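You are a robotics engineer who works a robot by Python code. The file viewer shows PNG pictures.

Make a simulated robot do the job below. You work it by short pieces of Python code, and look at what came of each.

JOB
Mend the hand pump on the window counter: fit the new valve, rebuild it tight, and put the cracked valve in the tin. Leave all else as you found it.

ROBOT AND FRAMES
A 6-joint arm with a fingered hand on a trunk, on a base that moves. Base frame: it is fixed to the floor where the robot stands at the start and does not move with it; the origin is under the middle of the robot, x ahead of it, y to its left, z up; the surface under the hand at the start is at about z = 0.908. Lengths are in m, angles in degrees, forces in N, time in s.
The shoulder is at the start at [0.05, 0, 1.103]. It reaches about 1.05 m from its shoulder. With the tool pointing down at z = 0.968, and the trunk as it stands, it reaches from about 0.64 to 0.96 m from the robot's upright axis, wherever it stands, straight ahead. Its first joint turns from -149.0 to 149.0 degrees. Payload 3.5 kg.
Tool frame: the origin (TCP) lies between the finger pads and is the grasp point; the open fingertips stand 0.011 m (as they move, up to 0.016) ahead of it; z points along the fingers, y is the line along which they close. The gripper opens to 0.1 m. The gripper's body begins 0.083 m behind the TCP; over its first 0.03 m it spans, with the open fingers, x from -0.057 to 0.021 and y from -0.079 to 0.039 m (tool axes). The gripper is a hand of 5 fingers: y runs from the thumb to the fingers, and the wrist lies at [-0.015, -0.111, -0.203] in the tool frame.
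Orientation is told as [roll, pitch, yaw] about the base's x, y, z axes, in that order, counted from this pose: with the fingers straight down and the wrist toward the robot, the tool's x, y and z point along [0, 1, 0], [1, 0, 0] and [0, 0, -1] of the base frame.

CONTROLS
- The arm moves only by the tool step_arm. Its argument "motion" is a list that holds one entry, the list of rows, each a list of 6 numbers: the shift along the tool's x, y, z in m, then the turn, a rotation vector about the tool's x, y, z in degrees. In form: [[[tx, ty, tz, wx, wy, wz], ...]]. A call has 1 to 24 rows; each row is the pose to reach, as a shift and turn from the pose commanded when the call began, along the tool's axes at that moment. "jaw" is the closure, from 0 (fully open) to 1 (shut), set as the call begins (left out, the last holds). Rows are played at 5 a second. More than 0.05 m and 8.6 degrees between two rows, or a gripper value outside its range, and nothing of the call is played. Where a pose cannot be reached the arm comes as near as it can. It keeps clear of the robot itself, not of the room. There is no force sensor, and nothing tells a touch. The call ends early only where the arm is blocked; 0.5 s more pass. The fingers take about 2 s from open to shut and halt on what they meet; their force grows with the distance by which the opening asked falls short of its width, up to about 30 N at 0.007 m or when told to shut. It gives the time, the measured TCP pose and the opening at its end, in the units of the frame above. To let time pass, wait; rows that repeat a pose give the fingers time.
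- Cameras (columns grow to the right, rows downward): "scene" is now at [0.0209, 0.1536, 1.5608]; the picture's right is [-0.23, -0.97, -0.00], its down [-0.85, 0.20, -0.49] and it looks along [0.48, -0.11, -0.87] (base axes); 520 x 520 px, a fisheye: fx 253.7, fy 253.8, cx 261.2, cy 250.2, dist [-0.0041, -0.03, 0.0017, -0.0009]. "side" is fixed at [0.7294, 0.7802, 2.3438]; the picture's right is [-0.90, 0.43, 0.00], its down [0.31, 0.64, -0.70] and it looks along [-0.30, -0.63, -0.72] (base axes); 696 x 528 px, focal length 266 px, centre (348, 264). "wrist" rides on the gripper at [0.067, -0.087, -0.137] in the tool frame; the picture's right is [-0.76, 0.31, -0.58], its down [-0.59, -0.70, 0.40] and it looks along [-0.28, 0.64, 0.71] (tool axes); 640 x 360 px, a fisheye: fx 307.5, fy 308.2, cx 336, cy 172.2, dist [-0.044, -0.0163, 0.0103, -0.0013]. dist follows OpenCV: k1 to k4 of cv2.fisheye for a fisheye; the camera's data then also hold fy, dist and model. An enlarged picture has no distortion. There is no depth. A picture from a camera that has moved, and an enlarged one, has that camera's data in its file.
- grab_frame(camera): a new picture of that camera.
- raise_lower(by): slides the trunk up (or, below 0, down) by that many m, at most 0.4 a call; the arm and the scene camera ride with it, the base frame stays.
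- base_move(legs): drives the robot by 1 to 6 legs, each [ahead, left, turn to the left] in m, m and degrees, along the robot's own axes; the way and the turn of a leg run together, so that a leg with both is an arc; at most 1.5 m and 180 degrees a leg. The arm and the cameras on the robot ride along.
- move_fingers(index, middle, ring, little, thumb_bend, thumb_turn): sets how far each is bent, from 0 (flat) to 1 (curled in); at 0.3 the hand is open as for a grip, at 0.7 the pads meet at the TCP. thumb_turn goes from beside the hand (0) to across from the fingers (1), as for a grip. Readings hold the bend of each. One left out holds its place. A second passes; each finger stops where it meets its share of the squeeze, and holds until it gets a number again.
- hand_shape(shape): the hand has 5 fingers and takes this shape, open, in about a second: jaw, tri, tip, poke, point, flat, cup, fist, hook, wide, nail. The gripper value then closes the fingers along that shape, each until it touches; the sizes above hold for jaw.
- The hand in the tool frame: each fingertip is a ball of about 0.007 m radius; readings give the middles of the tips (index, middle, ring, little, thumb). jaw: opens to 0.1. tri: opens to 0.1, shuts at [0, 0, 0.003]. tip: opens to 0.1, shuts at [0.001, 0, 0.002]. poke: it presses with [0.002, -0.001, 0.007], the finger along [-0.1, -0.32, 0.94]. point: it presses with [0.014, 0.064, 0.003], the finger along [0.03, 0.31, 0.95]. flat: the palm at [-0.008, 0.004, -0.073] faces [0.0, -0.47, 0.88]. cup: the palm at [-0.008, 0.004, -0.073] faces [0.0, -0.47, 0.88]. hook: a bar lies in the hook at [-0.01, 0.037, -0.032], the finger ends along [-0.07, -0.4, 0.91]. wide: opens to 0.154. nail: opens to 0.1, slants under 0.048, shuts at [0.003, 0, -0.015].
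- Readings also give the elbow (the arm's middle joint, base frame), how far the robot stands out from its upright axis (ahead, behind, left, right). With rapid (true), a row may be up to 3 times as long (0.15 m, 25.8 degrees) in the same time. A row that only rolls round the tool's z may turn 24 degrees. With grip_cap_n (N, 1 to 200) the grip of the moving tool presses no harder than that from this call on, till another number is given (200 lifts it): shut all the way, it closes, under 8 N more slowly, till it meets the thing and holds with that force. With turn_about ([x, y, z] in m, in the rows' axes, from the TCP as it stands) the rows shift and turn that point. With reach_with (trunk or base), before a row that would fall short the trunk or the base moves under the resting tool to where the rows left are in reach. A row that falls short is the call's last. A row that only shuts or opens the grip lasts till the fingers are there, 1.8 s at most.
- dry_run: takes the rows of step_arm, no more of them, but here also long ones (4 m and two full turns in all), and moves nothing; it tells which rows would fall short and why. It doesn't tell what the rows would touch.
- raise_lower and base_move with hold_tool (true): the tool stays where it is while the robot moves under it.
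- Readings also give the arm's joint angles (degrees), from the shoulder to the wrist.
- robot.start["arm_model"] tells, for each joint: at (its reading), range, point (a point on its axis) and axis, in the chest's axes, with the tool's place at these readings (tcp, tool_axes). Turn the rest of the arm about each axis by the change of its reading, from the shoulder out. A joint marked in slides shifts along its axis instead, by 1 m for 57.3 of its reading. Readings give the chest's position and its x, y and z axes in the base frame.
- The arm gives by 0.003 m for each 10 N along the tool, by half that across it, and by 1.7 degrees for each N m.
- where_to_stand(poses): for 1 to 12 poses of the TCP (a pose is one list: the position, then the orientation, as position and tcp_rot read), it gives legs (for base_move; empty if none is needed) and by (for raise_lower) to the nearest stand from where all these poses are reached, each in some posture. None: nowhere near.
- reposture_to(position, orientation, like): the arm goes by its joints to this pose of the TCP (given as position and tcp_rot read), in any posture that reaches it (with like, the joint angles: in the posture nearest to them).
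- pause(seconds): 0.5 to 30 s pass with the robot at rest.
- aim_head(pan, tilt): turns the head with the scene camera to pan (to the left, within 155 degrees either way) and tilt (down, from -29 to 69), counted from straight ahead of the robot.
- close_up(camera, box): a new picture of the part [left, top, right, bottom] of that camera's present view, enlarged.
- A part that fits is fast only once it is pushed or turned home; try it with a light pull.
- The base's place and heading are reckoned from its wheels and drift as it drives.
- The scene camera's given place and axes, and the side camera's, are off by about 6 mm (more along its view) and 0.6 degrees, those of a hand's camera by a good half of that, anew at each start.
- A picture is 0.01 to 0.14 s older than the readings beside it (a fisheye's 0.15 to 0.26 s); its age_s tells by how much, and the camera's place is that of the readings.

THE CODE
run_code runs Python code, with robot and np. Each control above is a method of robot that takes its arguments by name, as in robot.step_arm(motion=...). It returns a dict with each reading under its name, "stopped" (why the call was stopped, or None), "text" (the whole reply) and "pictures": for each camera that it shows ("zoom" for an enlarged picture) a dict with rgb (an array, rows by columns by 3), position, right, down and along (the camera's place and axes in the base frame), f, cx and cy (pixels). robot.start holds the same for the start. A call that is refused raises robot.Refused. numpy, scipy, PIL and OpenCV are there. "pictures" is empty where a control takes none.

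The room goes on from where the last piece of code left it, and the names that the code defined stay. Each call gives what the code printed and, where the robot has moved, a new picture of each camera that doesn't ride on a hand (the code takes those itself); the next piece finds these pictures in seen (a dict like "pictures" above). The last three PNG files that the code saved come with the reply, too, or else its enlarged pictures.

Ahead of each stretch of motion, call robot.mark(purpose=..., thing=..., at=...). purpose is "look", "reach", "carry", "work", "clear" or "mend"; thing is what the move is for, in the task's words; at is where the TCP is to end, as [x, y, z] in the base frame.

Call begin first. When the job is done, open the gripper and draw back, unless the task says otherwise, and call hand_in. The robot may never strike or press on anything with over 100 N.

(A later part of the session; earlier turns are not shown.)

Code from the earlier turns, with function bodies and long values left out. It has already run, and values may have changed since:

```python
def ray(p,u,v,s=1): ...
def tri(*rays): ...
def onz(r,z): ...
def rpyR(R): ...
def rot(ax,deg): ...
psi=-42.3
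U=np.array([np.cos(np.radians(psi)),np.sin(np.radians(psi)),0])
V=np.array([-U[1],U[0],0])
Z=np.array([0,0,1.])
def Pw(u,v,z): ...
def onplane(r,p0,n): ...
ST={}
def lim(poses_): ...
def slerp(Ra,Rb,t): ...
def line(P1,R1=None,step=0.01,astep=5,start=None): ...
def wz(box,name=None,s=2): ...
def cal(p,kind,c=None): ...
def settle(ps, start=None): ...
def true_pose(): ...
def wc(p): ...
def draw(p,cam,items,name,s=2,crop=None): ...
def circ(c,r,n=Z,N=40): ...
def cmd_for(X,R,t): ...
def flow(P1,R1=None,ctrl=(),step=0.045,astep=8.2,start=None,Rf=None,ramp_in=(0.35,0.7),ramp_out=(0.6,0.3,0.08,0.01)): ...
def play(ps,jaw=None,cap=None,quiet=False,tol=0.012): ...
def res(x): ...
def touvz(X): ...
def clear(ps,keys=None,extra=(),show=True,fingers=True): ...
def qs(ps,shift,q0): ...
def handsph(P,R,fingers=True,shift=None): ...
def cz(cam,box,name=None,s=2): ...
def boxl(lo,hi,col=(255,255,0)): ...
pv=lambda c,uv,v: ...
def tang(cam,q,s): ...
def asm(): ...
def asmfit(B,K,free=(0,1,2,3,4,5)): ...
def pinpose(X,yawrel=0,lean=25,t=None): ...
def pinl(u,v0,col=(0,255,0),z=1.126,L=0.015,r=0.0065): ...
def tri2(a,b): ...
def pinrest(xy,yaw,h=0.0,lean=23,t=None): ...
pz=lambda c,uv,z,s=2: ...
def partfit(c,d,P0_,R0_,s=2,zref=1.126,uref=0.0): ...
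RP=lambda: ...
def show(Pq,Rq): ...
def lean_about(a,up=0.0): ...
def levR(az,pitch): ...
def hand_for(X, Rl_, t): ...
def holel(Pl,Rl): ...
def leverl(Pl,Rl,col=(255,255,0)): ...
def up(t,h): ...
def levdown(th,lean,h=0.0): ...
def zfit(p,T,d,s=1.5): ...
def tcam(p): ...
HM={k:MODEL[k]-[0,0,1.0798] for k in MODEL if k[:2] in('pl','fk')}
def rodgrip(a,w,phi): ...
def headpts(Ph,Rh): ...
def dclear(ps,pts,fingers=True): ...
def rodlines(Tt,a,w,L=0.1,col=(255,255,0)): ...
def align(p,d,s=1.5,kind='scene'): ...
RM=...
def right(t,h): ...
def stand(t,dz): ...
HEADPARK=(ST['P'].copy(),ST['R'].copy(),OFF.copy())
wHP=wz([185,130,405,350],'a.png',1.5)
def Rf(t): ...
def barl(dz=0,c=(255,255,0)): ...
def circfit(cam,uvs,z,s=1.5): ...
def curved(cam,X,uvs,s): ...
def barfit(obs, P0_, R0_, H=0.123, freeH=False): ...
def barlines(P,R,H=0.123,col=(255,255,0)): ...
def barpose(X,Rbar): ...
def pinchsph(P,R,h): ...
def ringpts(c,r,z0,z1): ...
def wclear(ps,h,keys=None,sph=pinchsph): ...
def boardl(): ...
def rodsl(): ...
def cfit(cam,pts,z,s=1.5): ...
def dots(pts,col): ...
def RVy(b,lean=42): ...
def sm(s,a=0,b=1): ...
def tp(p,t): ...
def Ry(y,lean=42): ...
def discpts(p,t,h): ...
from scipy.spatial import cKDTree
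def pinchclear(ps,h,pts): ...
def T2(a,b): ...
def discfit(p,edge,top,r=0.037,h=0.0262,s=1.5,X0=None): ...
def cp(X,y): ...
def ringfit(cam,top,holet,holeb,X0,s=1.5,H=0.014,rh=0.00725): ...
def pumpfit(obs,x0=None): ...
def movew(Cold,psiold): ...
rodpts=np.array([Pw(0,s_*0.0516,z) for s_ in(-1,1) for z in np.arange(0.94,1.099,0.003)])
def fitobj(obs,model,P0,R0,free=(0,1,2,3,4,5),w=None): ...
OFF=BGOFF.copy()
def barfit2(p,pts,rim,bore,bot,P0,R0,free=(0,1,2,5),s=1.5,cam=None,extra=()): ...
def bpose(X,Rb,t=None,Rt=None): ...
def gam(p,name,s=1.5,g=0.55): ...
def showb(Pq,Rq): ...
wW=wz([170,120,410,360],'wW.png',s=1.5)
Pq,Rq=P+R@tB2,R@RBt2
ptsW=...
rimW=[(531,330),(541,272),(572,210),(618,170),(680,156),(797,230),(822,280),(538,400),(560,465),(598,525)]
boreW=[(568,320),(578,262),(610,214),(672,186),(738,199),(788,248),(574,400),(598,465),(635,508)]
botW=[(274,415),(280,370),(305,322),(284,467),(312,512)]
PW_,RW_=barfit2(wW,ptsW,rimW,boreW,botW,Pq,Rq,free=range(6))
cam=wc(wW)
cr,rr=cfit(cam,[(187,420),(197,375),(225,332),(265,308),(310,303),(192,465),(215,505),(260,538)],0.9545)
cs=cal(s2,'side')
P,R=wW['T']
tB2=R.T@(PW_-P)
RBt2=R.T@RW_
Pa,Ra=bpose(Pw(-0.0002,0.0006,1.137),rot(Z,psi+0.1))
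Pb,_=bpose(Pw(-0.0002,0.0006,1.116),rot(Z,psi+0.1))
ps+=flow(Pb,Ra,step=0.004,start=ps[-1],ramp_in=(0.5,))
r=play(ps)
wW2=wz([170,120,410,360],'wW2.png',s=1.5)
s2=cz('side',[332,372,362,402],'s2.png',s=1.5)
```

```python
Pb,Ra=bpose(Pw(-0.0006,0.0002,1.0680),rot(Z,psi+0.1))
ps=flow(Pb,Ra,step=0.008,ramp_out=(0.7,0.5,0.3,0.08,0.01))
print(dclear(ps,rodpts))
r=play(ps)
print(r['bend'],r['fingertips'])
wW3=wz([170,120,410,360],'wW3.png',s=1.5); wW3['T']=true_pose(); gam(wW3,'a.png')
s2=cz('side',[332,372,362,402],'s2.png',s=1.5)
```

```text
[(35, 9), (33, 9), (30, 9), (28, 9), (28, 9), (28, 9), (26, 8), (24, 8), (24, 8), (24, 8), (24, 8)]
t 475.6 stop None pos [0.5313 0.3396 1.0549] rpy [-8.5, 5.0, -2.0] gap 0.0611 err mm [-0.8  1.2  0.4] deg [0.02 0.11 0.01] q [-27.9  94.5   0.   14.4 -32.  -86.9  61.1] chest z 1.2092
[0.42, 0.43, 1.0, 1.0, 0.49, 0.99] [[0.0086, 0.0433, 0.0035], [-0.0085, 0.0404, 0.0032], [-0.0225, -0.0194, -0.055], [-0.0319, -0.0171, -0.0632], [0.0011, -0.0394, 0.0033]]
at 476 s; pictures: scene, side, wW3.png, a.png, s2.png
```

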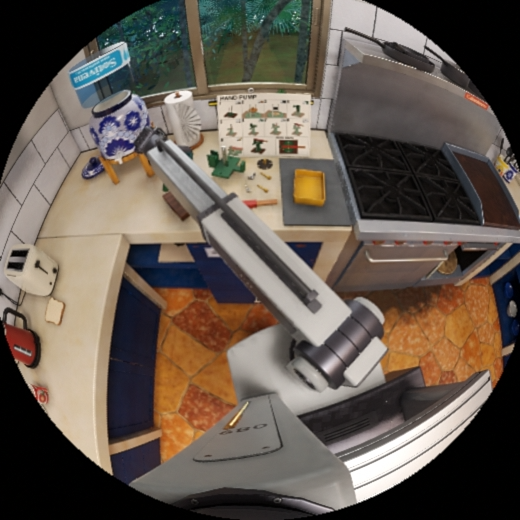

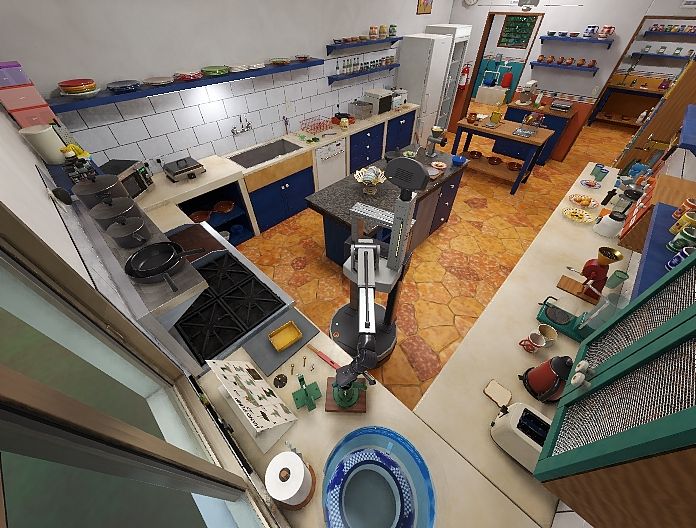

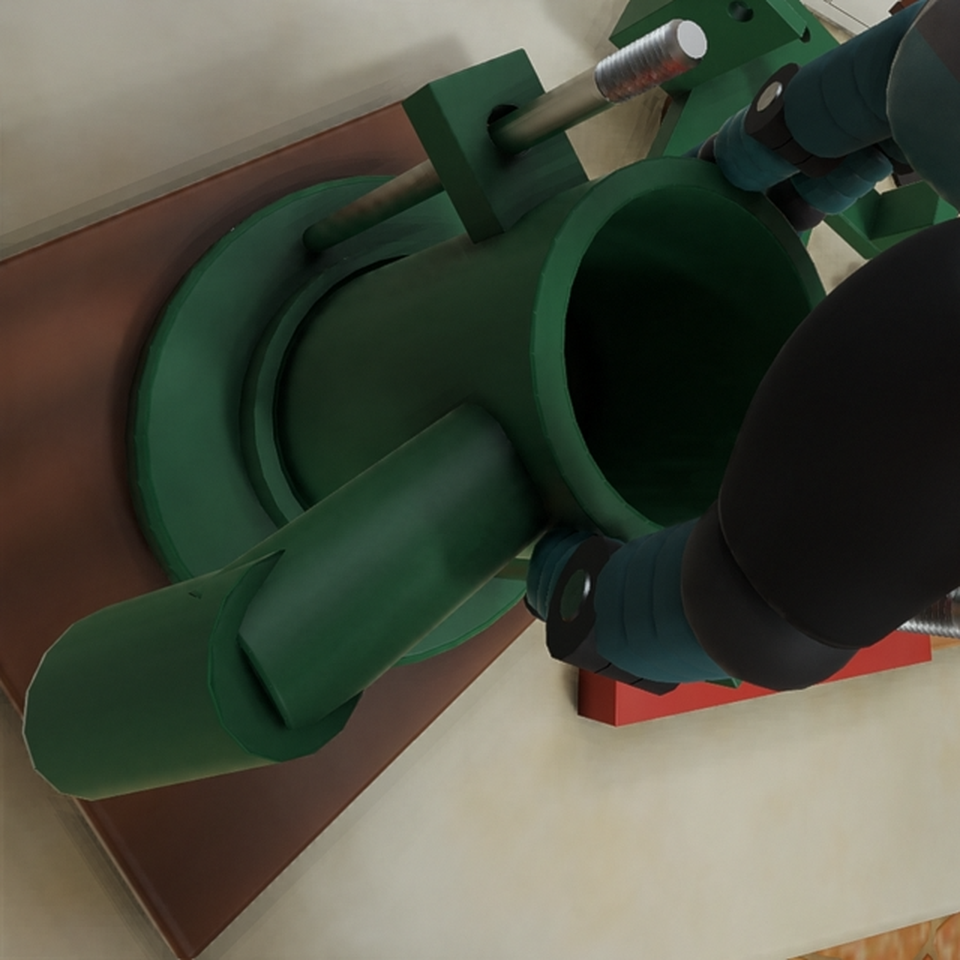

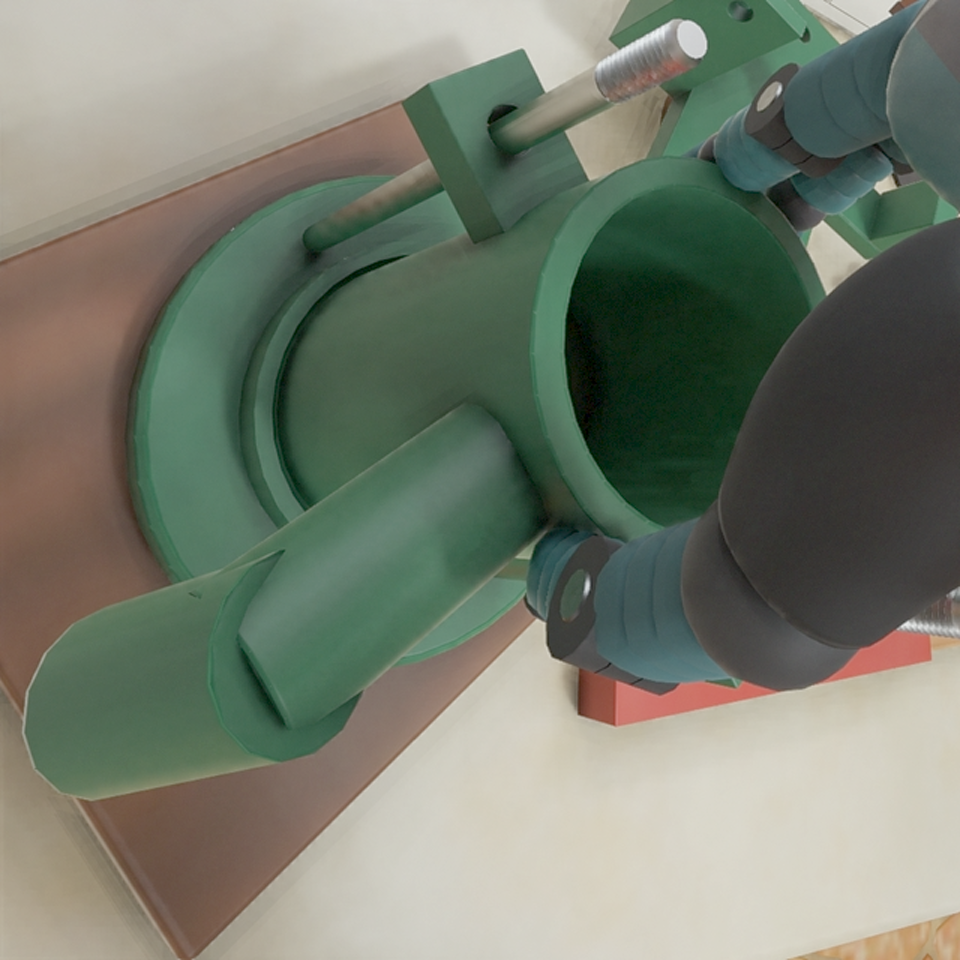

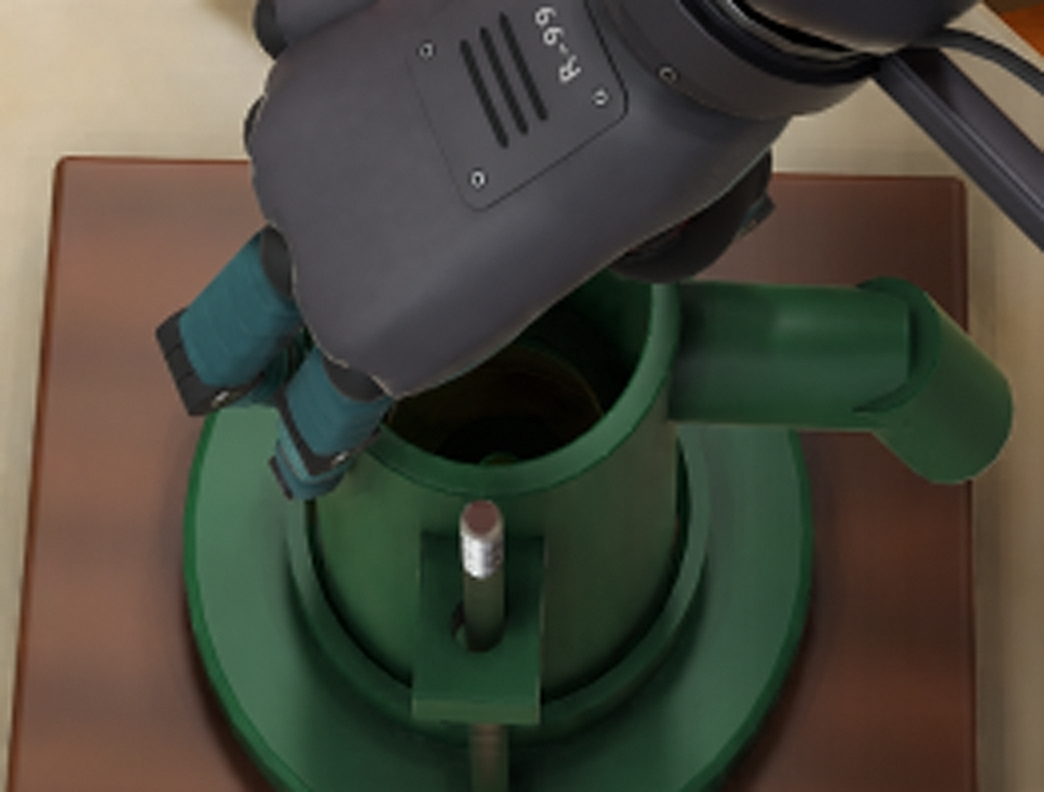

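```python
cam=wc(wW3); P,R=wW3['T']
X,e=tri(ray(cam,691,40,1.5),ray(wc(wW2),526,130,1.5)); print('rod top',touvz(X),e,'rim',touvz(P+R@tB2))
robot.mark(purpose='work',thing='pump barrel',at=[float(x) for x in ST['P']-Z*0.002])
r=play(settle(line(ST['P']-Z*0.002,ST['R'],step=0.001)))
wW4=wz([170,120,410,360],'wW4.png',s=1.5); wW4['T']=true_pose()
robot.mark(purpose='clear',thing='pump barrel',at=[float(x) for x in ST['P']+Z*0.08])
r=play([(ST['P'],ST['R'])],jaw=0.05)
print(r['bend'],r['fingertips'])
wW5=wz([170,120,410,360],'wW5.png',s=1.5); wW5['T']=true_pose()
s2=cz('side',[332,372,362,402],'s2.png',s=1.5)
```

```text
rod top [[0.0005 0.0514 1.0968]] [0.0, 0.0] rim [[-0.0006  0.0002  1.068 ]]
t 476.5 stop None pos [0.5311 0.3397 1.0548] rpy [-8.3, 4.8, -2.1] gap 0.0611 err mm [-1.   1.3  2.3] deg [ 0.22 -0.1  -0.11] q [-27.9  94.5   0.   14.4 -32.1 -86.9  61.2] chest z 1.2085
t 478.8 stop None pos [0.5305 0.3395 1.052 ] rpy [-8.4, 4.8, -1.6] gap 0.0957 err mm [-1.6  1.1 -0.5] deg [ 0.12 -0.1   0.4 ] q [-27.9  94.3   0.   14.4 -32.1 -86.4  60.9] chest z 1.2085
[0.32, 0.32, 0.94, 0.96, 0.33, 0.98] [[0.0096, 0.0531, 0.001], [-0.0082, 0.0557, 0.0045], [-0.0227, -0.0158, -0.04], [-0.0334, -0.0164, -0.0493], [-0.0002, -0.0546, 0.0033]]
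at 479 s; pictures: scene, side, wW4.png, wW5.png, s2.png
```

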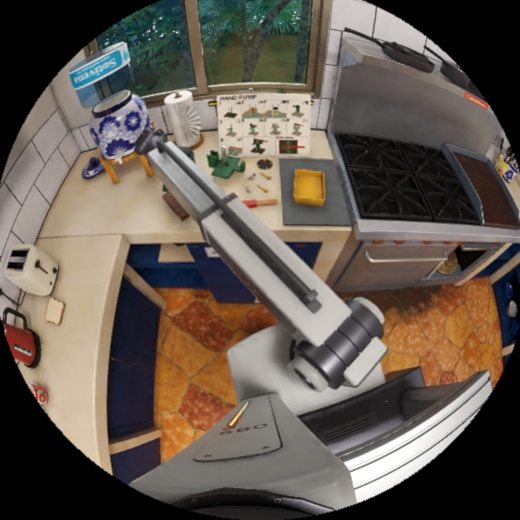

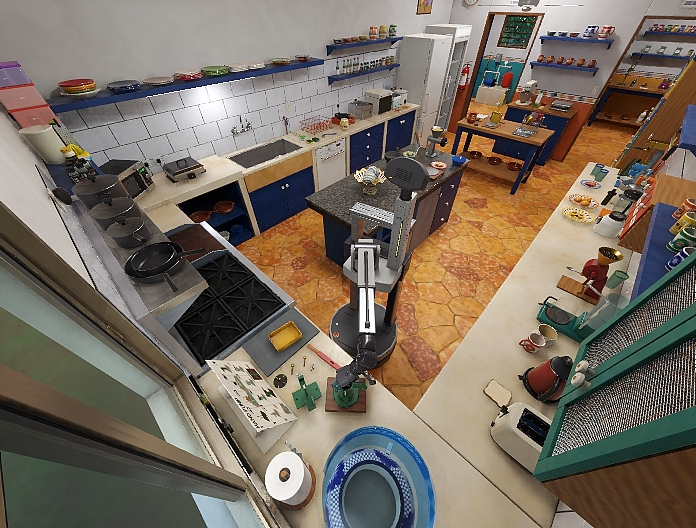

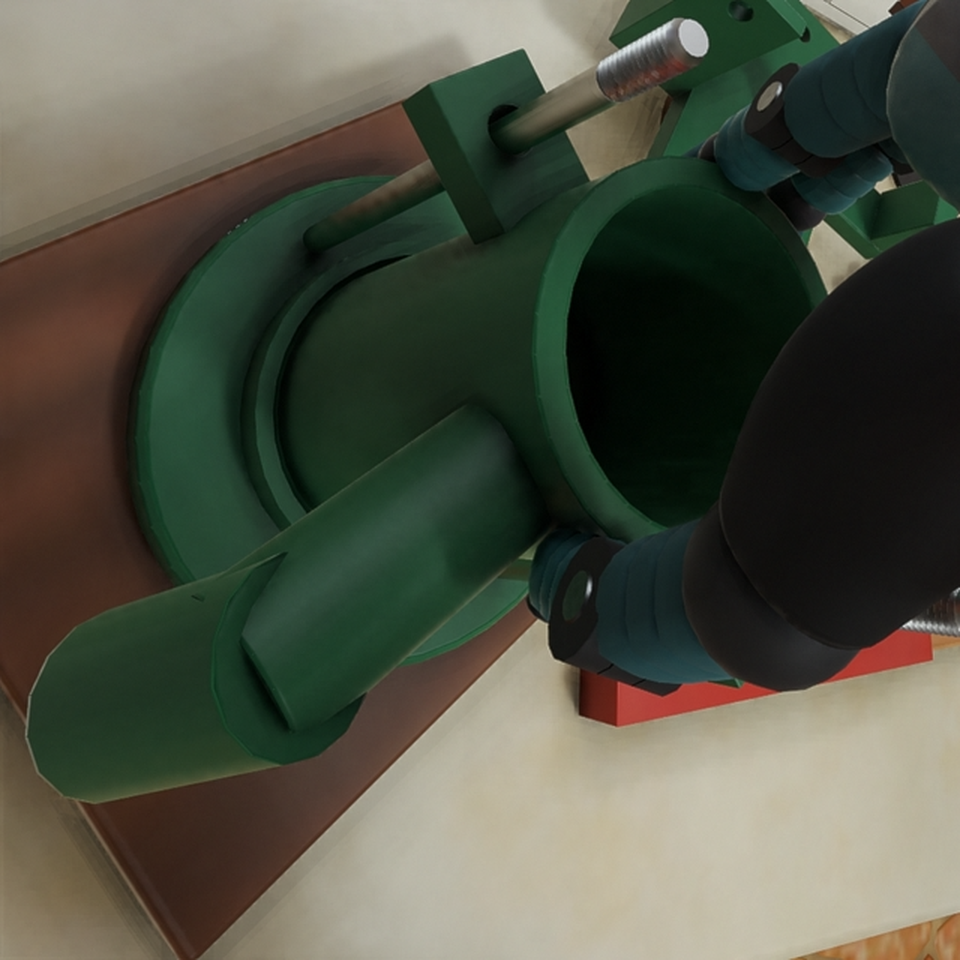

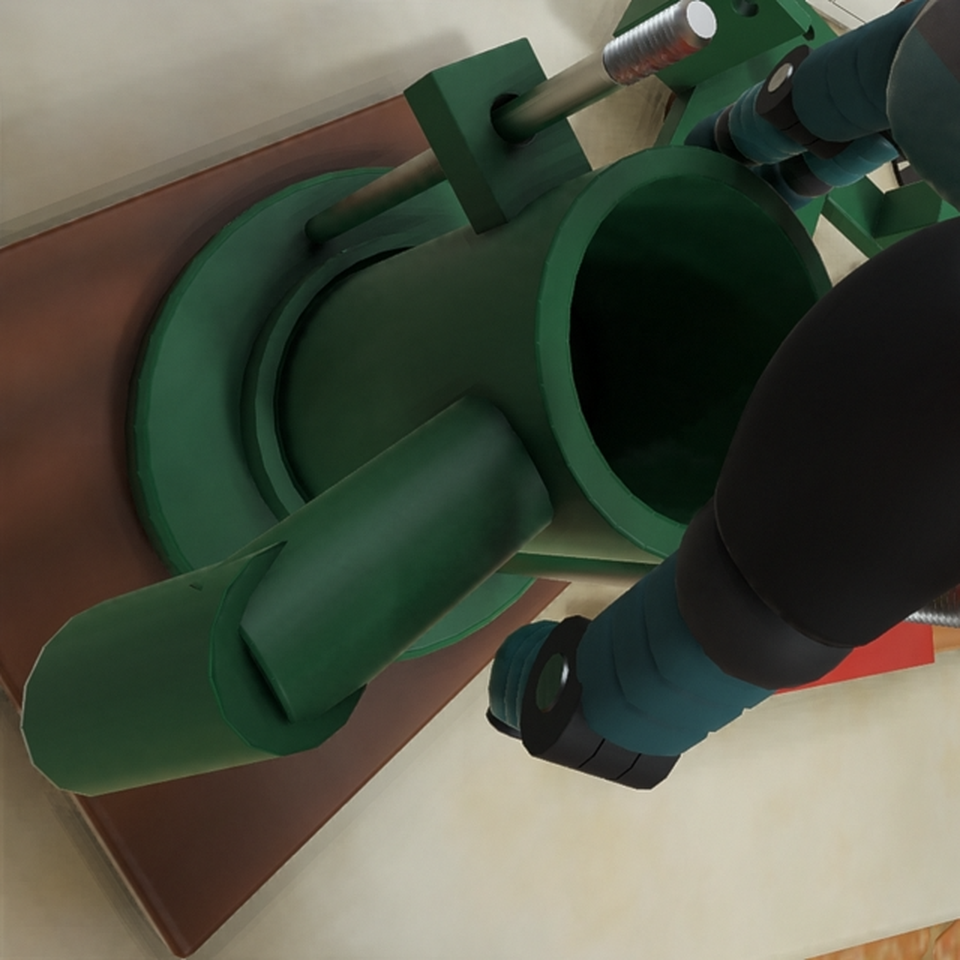

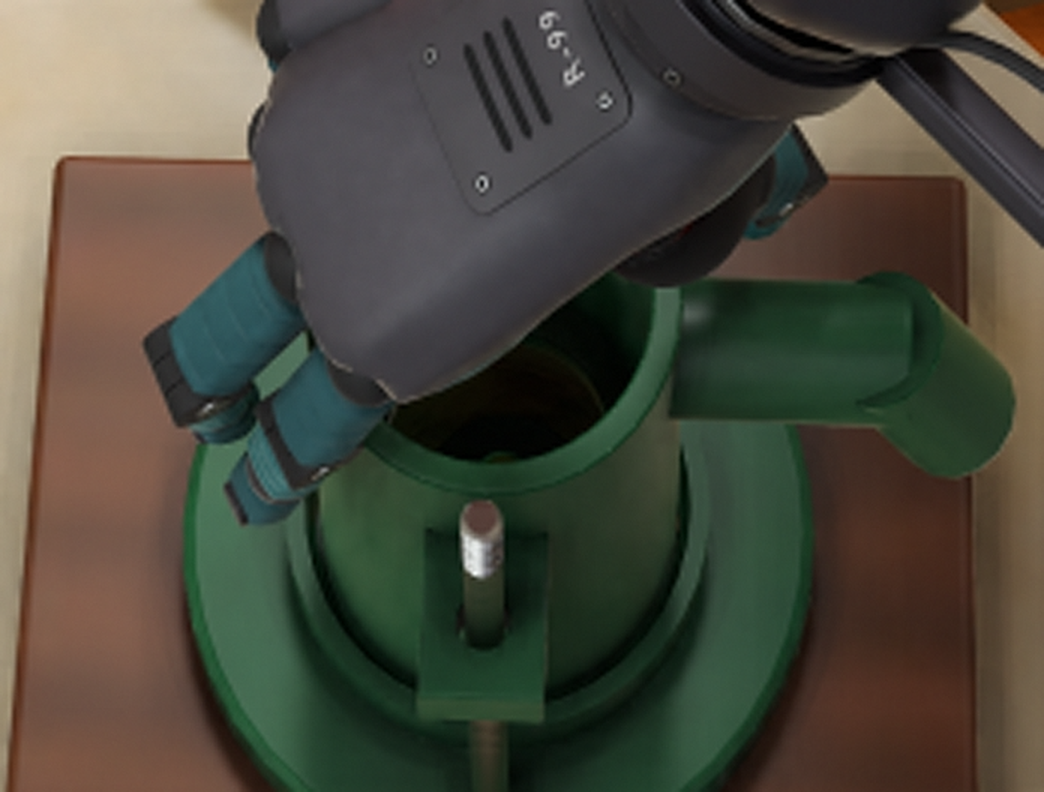

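```python
print(HM); print(RM); print(HEADPARK[0],rpyR(HEADPARK[1]),HEADPARK[2])
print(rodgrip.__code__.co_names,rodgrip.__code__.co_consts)
s1=cz('side',[288,370,328,414],'s1.png',s=1.5)
c1=cz('scene',[200,132,252,184],'c1.png',s=1.5)
gam(wHP,'a.png')
```

```text
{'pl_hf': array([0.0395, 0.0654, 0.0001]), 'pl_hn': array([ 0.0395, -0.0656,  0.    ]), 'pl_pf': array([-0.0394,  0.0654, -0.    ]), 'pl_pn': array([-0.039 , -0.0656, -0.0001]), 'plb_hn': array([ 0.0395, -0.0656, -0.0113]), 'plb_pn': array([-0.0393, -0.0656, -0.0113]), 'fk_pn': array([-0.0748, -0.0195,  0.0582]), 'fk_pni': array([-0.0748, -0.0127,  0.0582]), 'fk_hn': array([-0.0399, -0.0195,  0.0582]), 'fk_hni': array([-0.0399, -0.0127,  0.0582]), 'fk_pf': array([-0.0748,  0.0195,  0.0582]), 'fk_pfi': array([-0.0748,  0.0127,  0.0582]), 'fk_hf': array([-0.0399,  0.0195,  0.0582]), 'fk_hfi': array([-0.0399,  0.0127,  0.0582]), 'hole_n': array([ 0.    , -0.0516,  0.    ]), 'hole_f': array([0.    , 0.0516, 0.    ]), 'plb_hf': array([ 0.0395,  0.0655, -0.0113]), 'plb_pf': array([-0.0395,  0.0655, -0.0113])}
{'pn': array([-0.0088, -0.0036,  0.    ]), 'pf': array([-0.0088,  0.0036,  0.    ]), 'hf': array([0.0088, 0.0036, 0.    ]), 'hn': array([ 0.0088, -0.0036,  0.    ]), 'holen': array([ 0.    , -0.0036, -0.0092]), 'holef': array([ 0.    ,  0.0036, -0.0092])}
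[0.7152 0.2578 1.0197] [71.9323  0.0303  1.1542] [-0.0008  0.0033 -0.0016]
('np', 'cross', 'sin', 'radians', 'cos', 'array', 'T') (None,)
at 479 s; pictures: s1.png, c1.png, a.png
```

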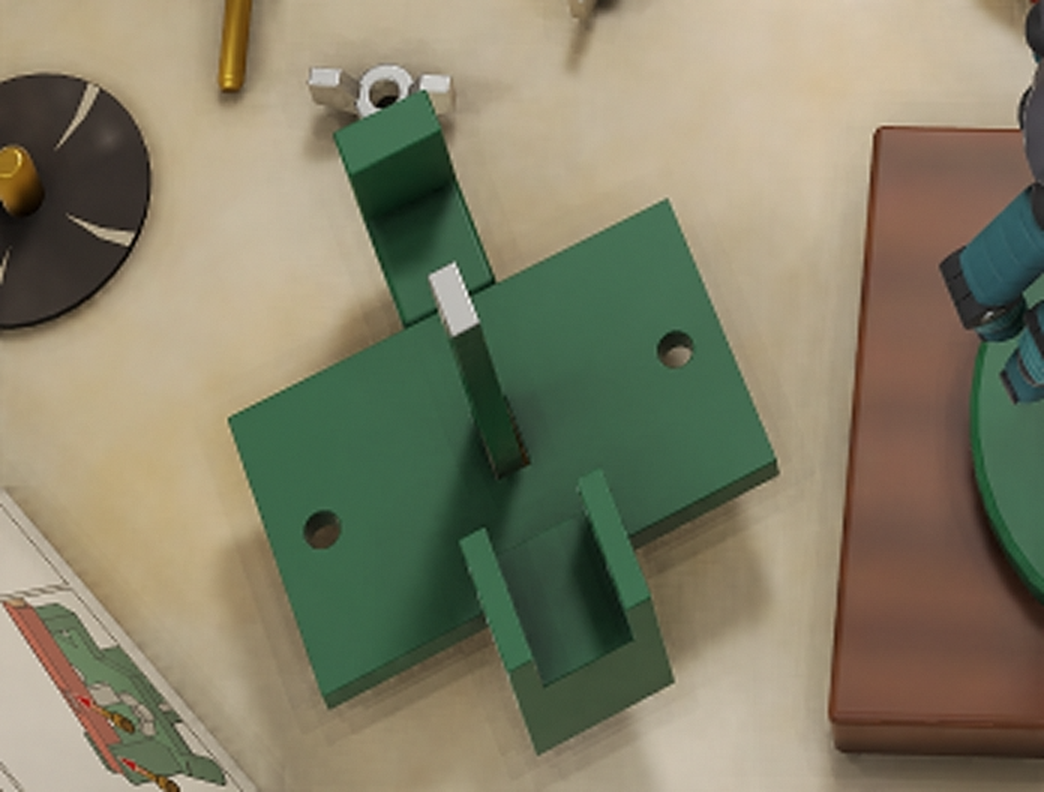

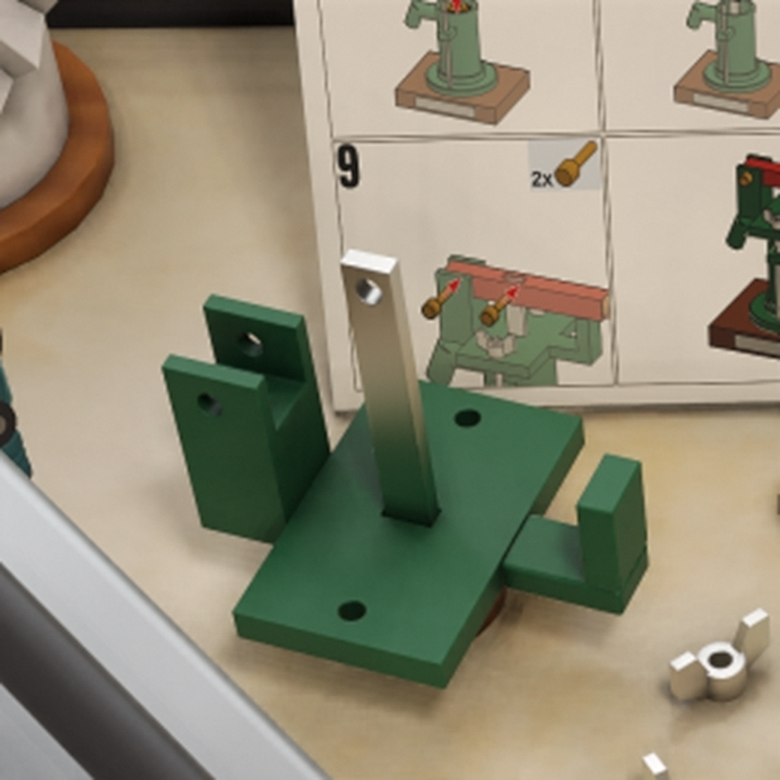

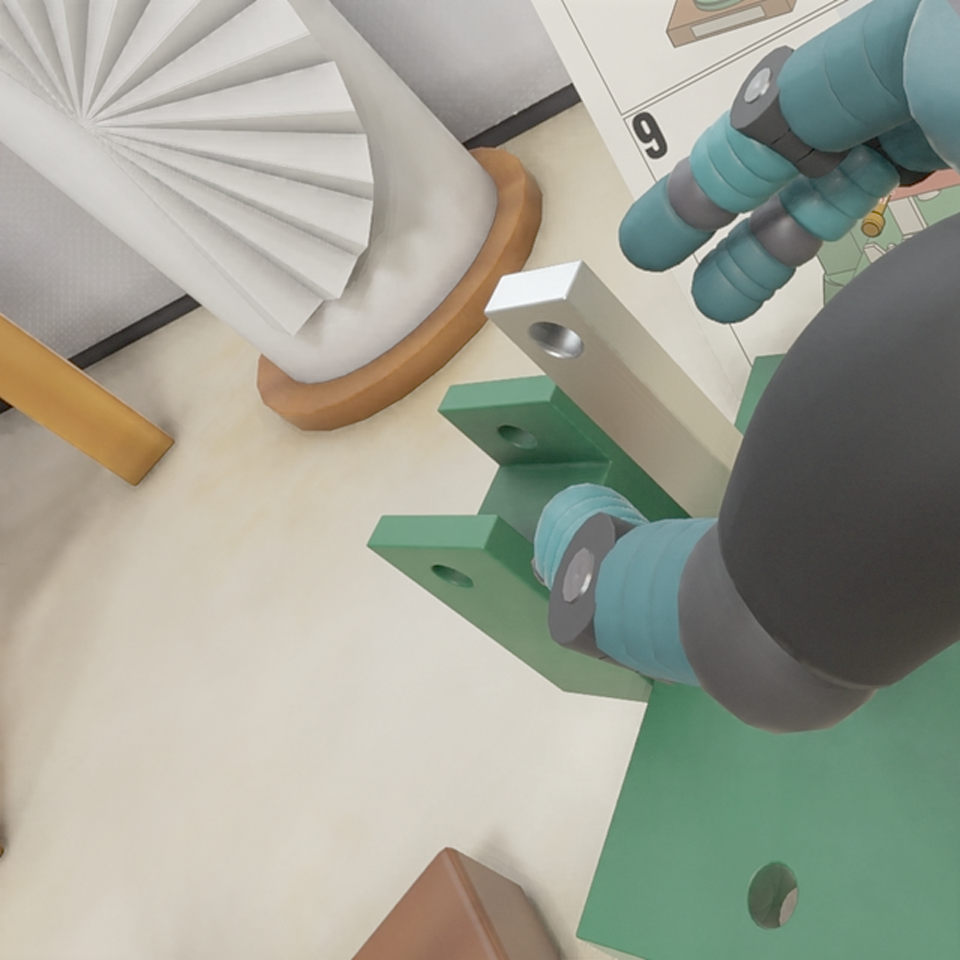

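```python
cs=cal(s1,'side'); cc=cal(c1,'scene')
oS=(cs,{'pl_hn':(667,198),'pl_hf':(228,417),'pl_pf':(328,695),'pl_pn':(777,460),'hole_n':(675,349),'hole_f':(322,528),'fk_hn':(600,469),'fk_hf':(460,539),'fk_pf':(510,671),'fk_pn':(649,599)},1.5)
oC=(cc,{'pl_pn':(234,612),'pl_hn':(440,662),'pl_hf':(583,418),'hole_n':(352,610),'hole_f':(467,417),'fk_pn':(163,367),'fk_hn':(260,388),'fk_pf':(211,295),'fk_hf':(304,315),'plb_hn':(444,688)},1.5)
def ang3(R): return np.round(np.degrees(np.arctan2(R[1,0],R[0,0])),2), np.round(np.degrees(R[:2,2]),2)
for ob in ([oS],[oC],[oS,oC]):
    PH_,RH_=fitobj(ob,HM,np.array([0.715,0.268,0.9415]),rot(Z,-88),free=(0,1,2,5) if len(ob)==2 else (0,1,5)); print(PH_,ang3(RH_))
PH_,RH_=fitobj([oS,oC],HM,PH_,RH_); print(PH_,ang3(RH_))
rS=(cs,{'hn':(455,263),'hf':(430,275),'pf':(452,337),'pn':(478,324)},1.5)
rC=(cc,{'pn':(342,261),'hn':(392,273),'hf':(397,259),'pf':(349,249),'holen':(368,291)},1.5)
PT_,RT_=fitobj([rS,rC],RM,PH_+Z*0.103,RH_,free=(0,1,2,5)); print(PT_,ang3(RT_), RH_.T@(PT_-PH_))
# the same from the wrist picture at release
PTw,RTw=fitobj([(wc(wHP),{'pn':(485,313),'hn':(568,299),'hf':(583,260),'pf':(501,276),'holen':(557,339)},1.5)],RM,PT_,RT_,free=(0,1,2,5)); print(PTw,ang3(RTw))
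PHw,RHw=fitobj([(wc(wHP),{'fk_pn':(366,545),'fk_pni':(382,516),'fk_hn':(485,547),'fk_hni':(497,515),'fk_pfi':(438,410),'fk_pf':(449,386),'fk_hf':(552,375),'fk_hfi':(548,402),'pl_pn':(578,935),'hole_n':(774,895)},1.5)],HM,PH_,RH_); print(PHw,ang3(RHw))
print(wHP['T'][0],rpyR(wHP['T'][1]))
```

```text
rms 2.14 max 4.7
[0.7136 0.2644 0.9415] (np.float64(-88.38), array([0., 0.]))
rms 1.24 max 3.0
[0.7177 0.2634 0.9415] (np.float64(-88.36), array([0., 0.]))
rms 4.57 max 10.7
[0.7144 0.2643 0.9433] (np.float64(-88.25), array([0., 0.]))
rms 4.5 max 11.9
[0.7144 0.2641 0.9435] (np.float64(-88.29), array([0.03, 0.67]))
rms 4.79 max 8.3
[0.7157 0.2637 1.0463] (np.float64(-87.8), array([0.02, 0.67])) [0.0017 0.0012 0.1028]
rms 1.72 max 2.8
[0.7122 0.2644 1.0459] (np.float64(-88.02), array([0.03, 0.67]))
rms 2.02 max 7.8
[0.713  0.2667 0.9416] (np.float64(-88.53), array([-0.55, -0.55]))
[0.7144 0.2611 1.018 ] [71.7495 -0.106   1.1843]
at 479 s; pictures: none, as the robot has not moved
```

```python
OFFB=OFF.copy(); OFF=HEADPARK[2].copy()
TROD=np.array([0.7124,0.2645,1.0459]); azw=-88.0
wv=np.array([np.cos(np.radians(azw)),np.sin(np.radians(azw)),0])
Rg=rodgrip(Z,wv,62); print(rpyR(Rg))
TRG=np.array([0,0.001,0.0028])
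Pg,Rgc=cmd_for(TROD-Z*0.032,Rg,TRG); print(Pg)
HPTS=np.r_[headpts(np.array([0.713,0.2655,0.9416]),rot(Z,-88.3)),np.array([[0.7124+dx,0.2645+dy,z] for z in np.arange(0.94,1.047,0.005) for dx,dy in[(0.004,0.009),(-0.004,0.009),(0.004,-0.009),(-0.004,-0.009)]])]
kH=cKDTree(HPTS)
Pst,Rst=ST['P'].copy(),ST['R'].copy()
psa=flow(Pst+Z*0.045,Rst,step=0.022,ramp_out=(0.9,))
Ppre=Pg+wv*0.012+Z*0.035
psb=flow(Ppre,Rgc,ctrl=[Pst+Z*0.14,np.array([0.63,0.27,1.17]),Ppre+Z*0.07+wv*0.03],step=0.035,start=psa[-1],ramp_in=(0.7,),Rf=lambda s:slerp(Rst,Rgc,min(1,max(0,(s-0.08)/0.8))))
BARP=np.r_[circ(Pw(0,0,1.0685),0.0373),rodpts]
for p in psb: print(np.round(p[0],3),np.round(rpyR(p[1]),0))
print(dclear(psb,BARP)); print(dclear(psb+[(Pg,Rgc)],HPTS)); print(lim(psa+psb+[(Pg,Rgc)])); clear(psb+[(Pg,Rgc)])
```

```text
[62.  0.  2.]
[0.7123 0.2587 1.0169]
[0.535 0.337 1.121] [-9.  5. -2.]
[0.546 0.329 1.142] [-1.  5. -1.]
[0.562 0.318 1.154] [ 7.  4. -1.]
[0.583 0.304 1.158] [15.  4. -0.]
[0.607 0.288 1.157] [23.  3.  1.]
[0.631 0.273 1.15 ] [30.  3.  1.]
[0.655 0.259 1.138] [38.  2.  1.]
[0.676 0.248 1.123] [46.  1.  2.]
[0.694 0.241 1.104] [54.  1.  2.]
[0.706 0.239 1.083] [62.  0.  2.]
[0.712 0.242 1.064] [62.  0.  2.]
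[0.713 0.246 1.055] [62.  0.  2.]
[0.713 0.247 1.052] [62.  0.  2.]
[0.713 0.247 1.052] [62.  0.  2.]
[(37, 14), (50, 14), (66, 14), (77, 14), (86, 14), (98, 14), (112, 14), (124, 13), (131, 13), (136, 13), (136, 13), (134, 13), (134, 13), (134, 13)]
[(181, 9), (182, 9), (175, 9), (160, 14), (140, 14), (118, 14), (96, 14), (73, 14), (51, 14), (29, 14), (10, 14), (0, 14), (-2, 14), (-2, 14), (-5, 14)]
([], array([-27.8,  79.9,   0. ,   7. , -32.1, -91. ,  17.5]), array([  0.5, 102.9,   0. ,  14.9,  50.3, -19.5,  60.9]))
{'rodn': (43, 0, 14), 'rodf': (34, 0, 14)}
at 479 s; pictures: none, as the robot has not moved
```

```python
r=play(psa)
robot.mark(purpose='reach',thing='piston with pump head',at=[float(x) for x in Pg])
r=play(psb,jaw=0.55)
print(r['bend'],r['fingertips'])
wA=wz([190,130,410,350],'wA.png',s=1.5); wA['T']=true_pose()
def rodl3(T,R_):
    return rodlines(T,R_[:,2],R_[:,0])
draw(wA,wc(wA),rodl3(TROD,rot(Z,-88)),'o2.png',s=1.5)
s1=cz('side',[328,372,368,412],'s1.png',s=1.5)
c1=cz('scene',[155,150,225,220],'c1.png',s=1.5)
```

```text
t 480.0 stop None pos [0.5316 0.3388 1.0967] rpy [-8.4, 4.8, -1.6] gap 0.0957 err mm [-0.5  0.4 -0.8] deg [ 0.12 -0.1   0.4 ] q [-27.9  97.7   0.   14.7 -32.  -89.3  59. ] chest z 1.209
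t 482.9 stop None pos [0.7126 0.2473 1.0508] rpy [62.0, 0.3, 2.2] gap 0.0447 err mm [-0.1  0.6 -1.1] deg [-0.01  0.3   0.2 ] q [  0.1  82.9   0.    8.   45.7 -22.5  22.4] chest z 1.2085
[0.52, 0.52, 0.94, 0.96, 0.53, 1.0] [[0.0098, 0.0292, 0.0041], [-0.009, 0.0289, 0.0036], [-0.0233, -0.0175, -0.0408], [-0.0334, -0.0164, -0.0493], [0.0005, -0.0301, 0.0025]]
at 483 s; pictures: scene, side, o2.png, s1.png, c1.png
```

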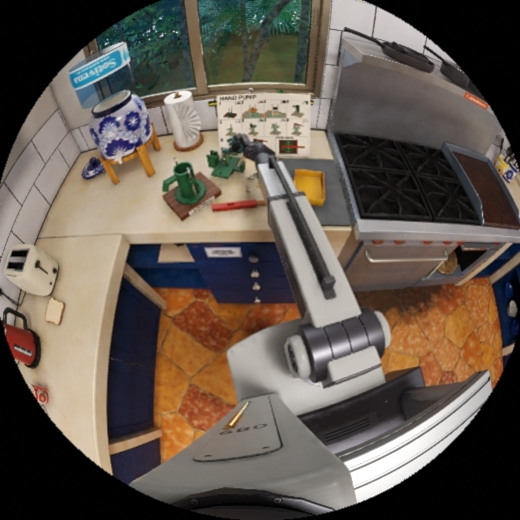

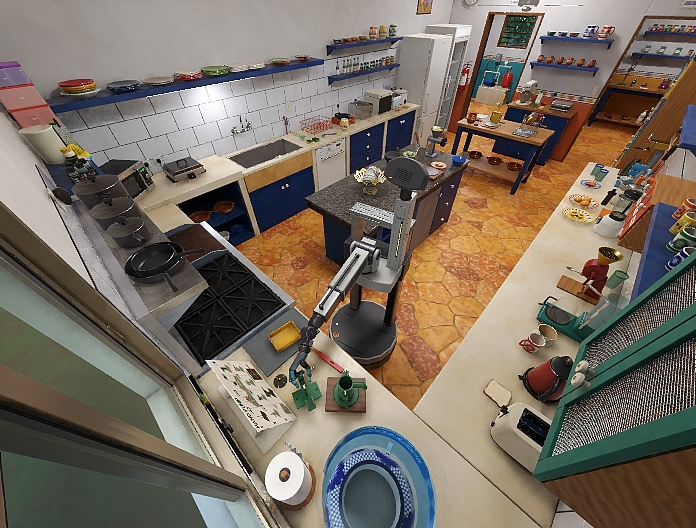

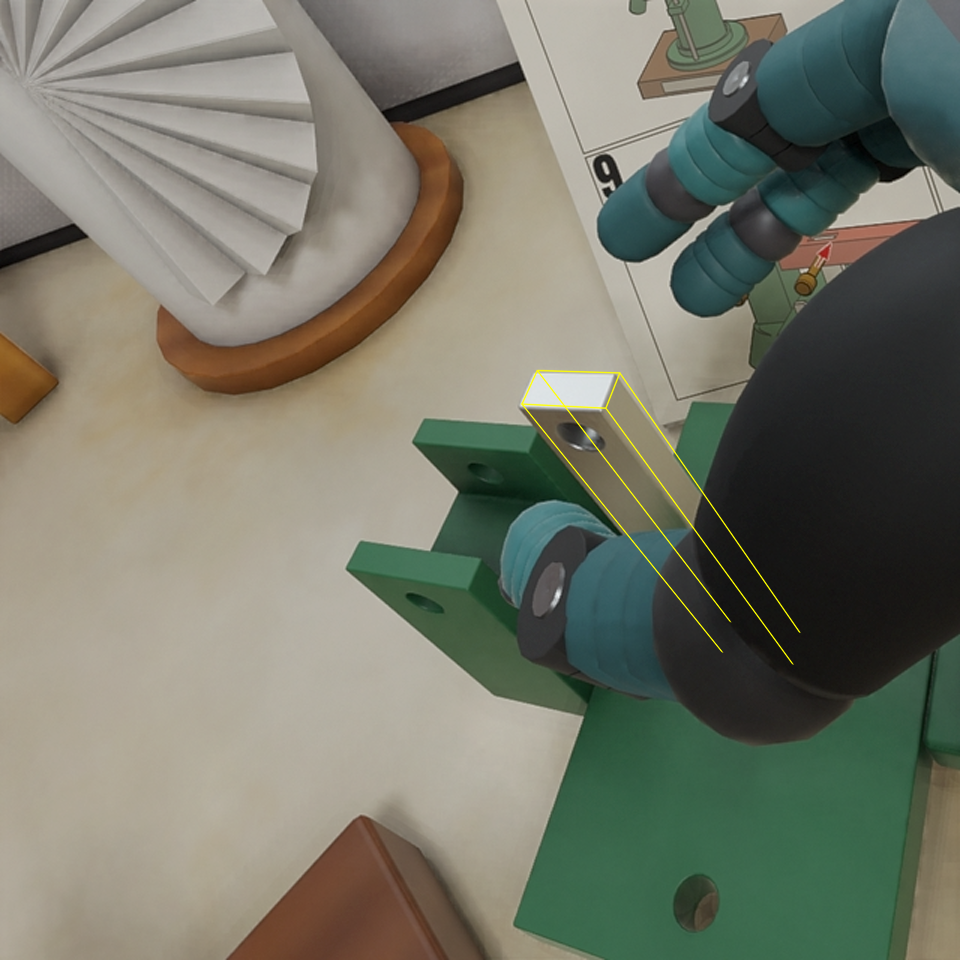

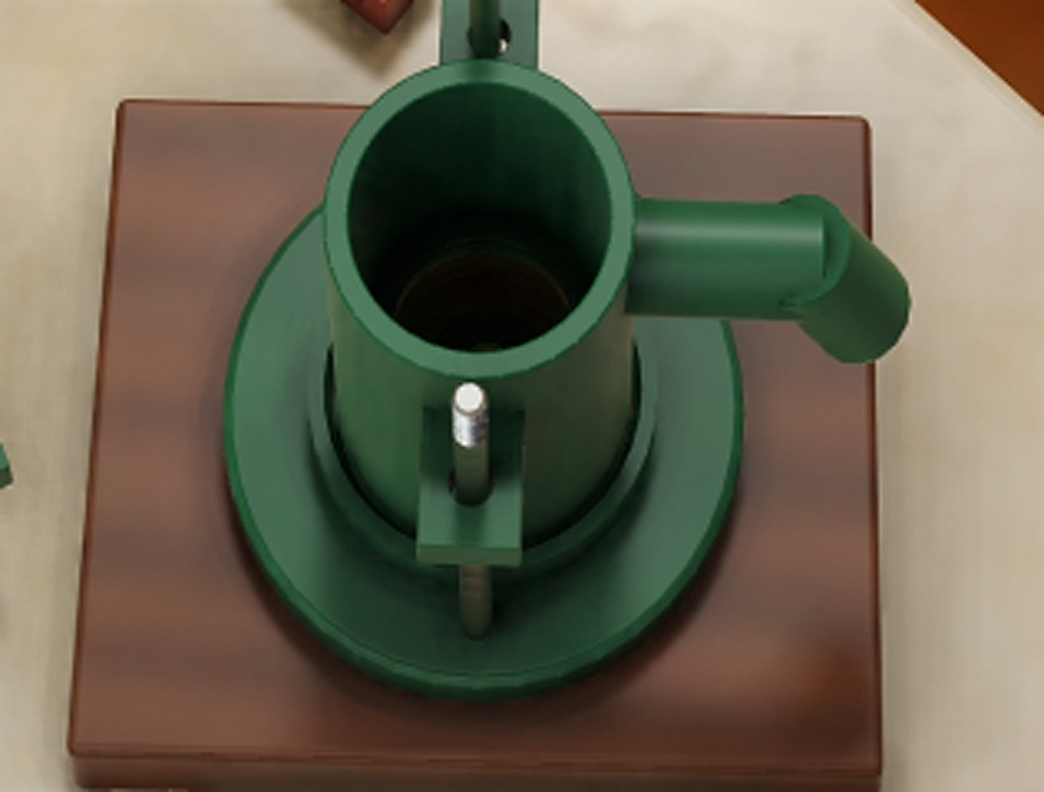

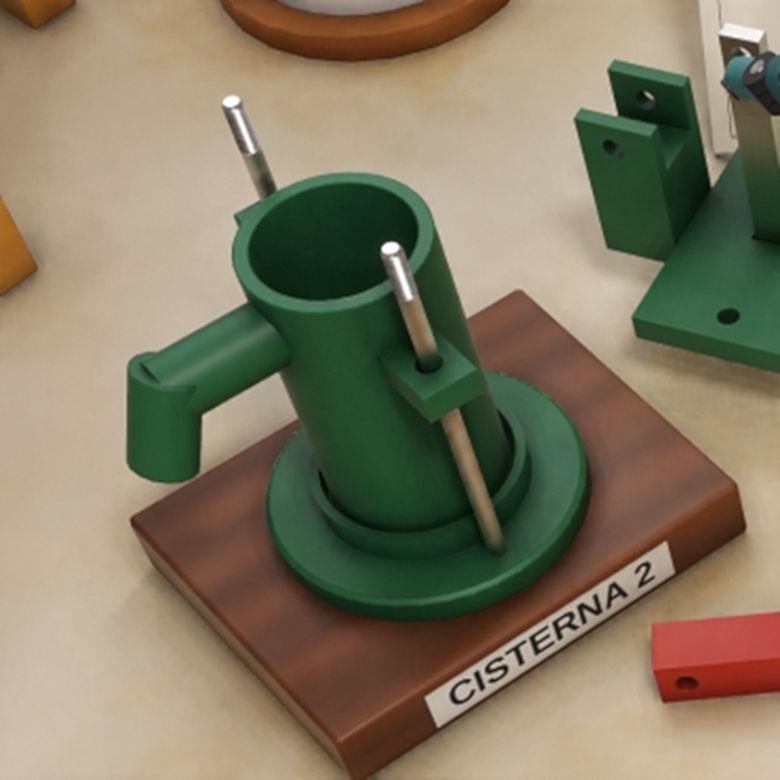

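```python
sPump,cPump=s1,c1
r=play(flow(Pg,Rgc,step=0.014))
wB=wz([190,130,410,350],'wB.png',s=1.5); wB['T']=true_pose()
P,R=wB['T']
draw(wB,wc(wB),rodl3(TROD,rot(Z,-88))+[(np.array([P+R@np.array([x,y,0.003]) for x,y in[(0.009,0.0036),(0,-0.0036),(-0.009,0.0036),(0.009,0.0036)]]),(255,0,0))],'o2.png',s=1.5)
```

```text
t 484.4 stop None pos [0.7119 0.2583 1.015 ] rpy [62.0, 0.2, 2.2] gap 0.0447 err mm [-0.4 -0.4 -1.9] deg [-0.01  0.2   0.2 ] q [ -0.8  79.9   0.    8.6  50.  -19.8  17.8] chest z 1.2085
at 484 s; pictures: scene, side, wB.png, o2.png
```

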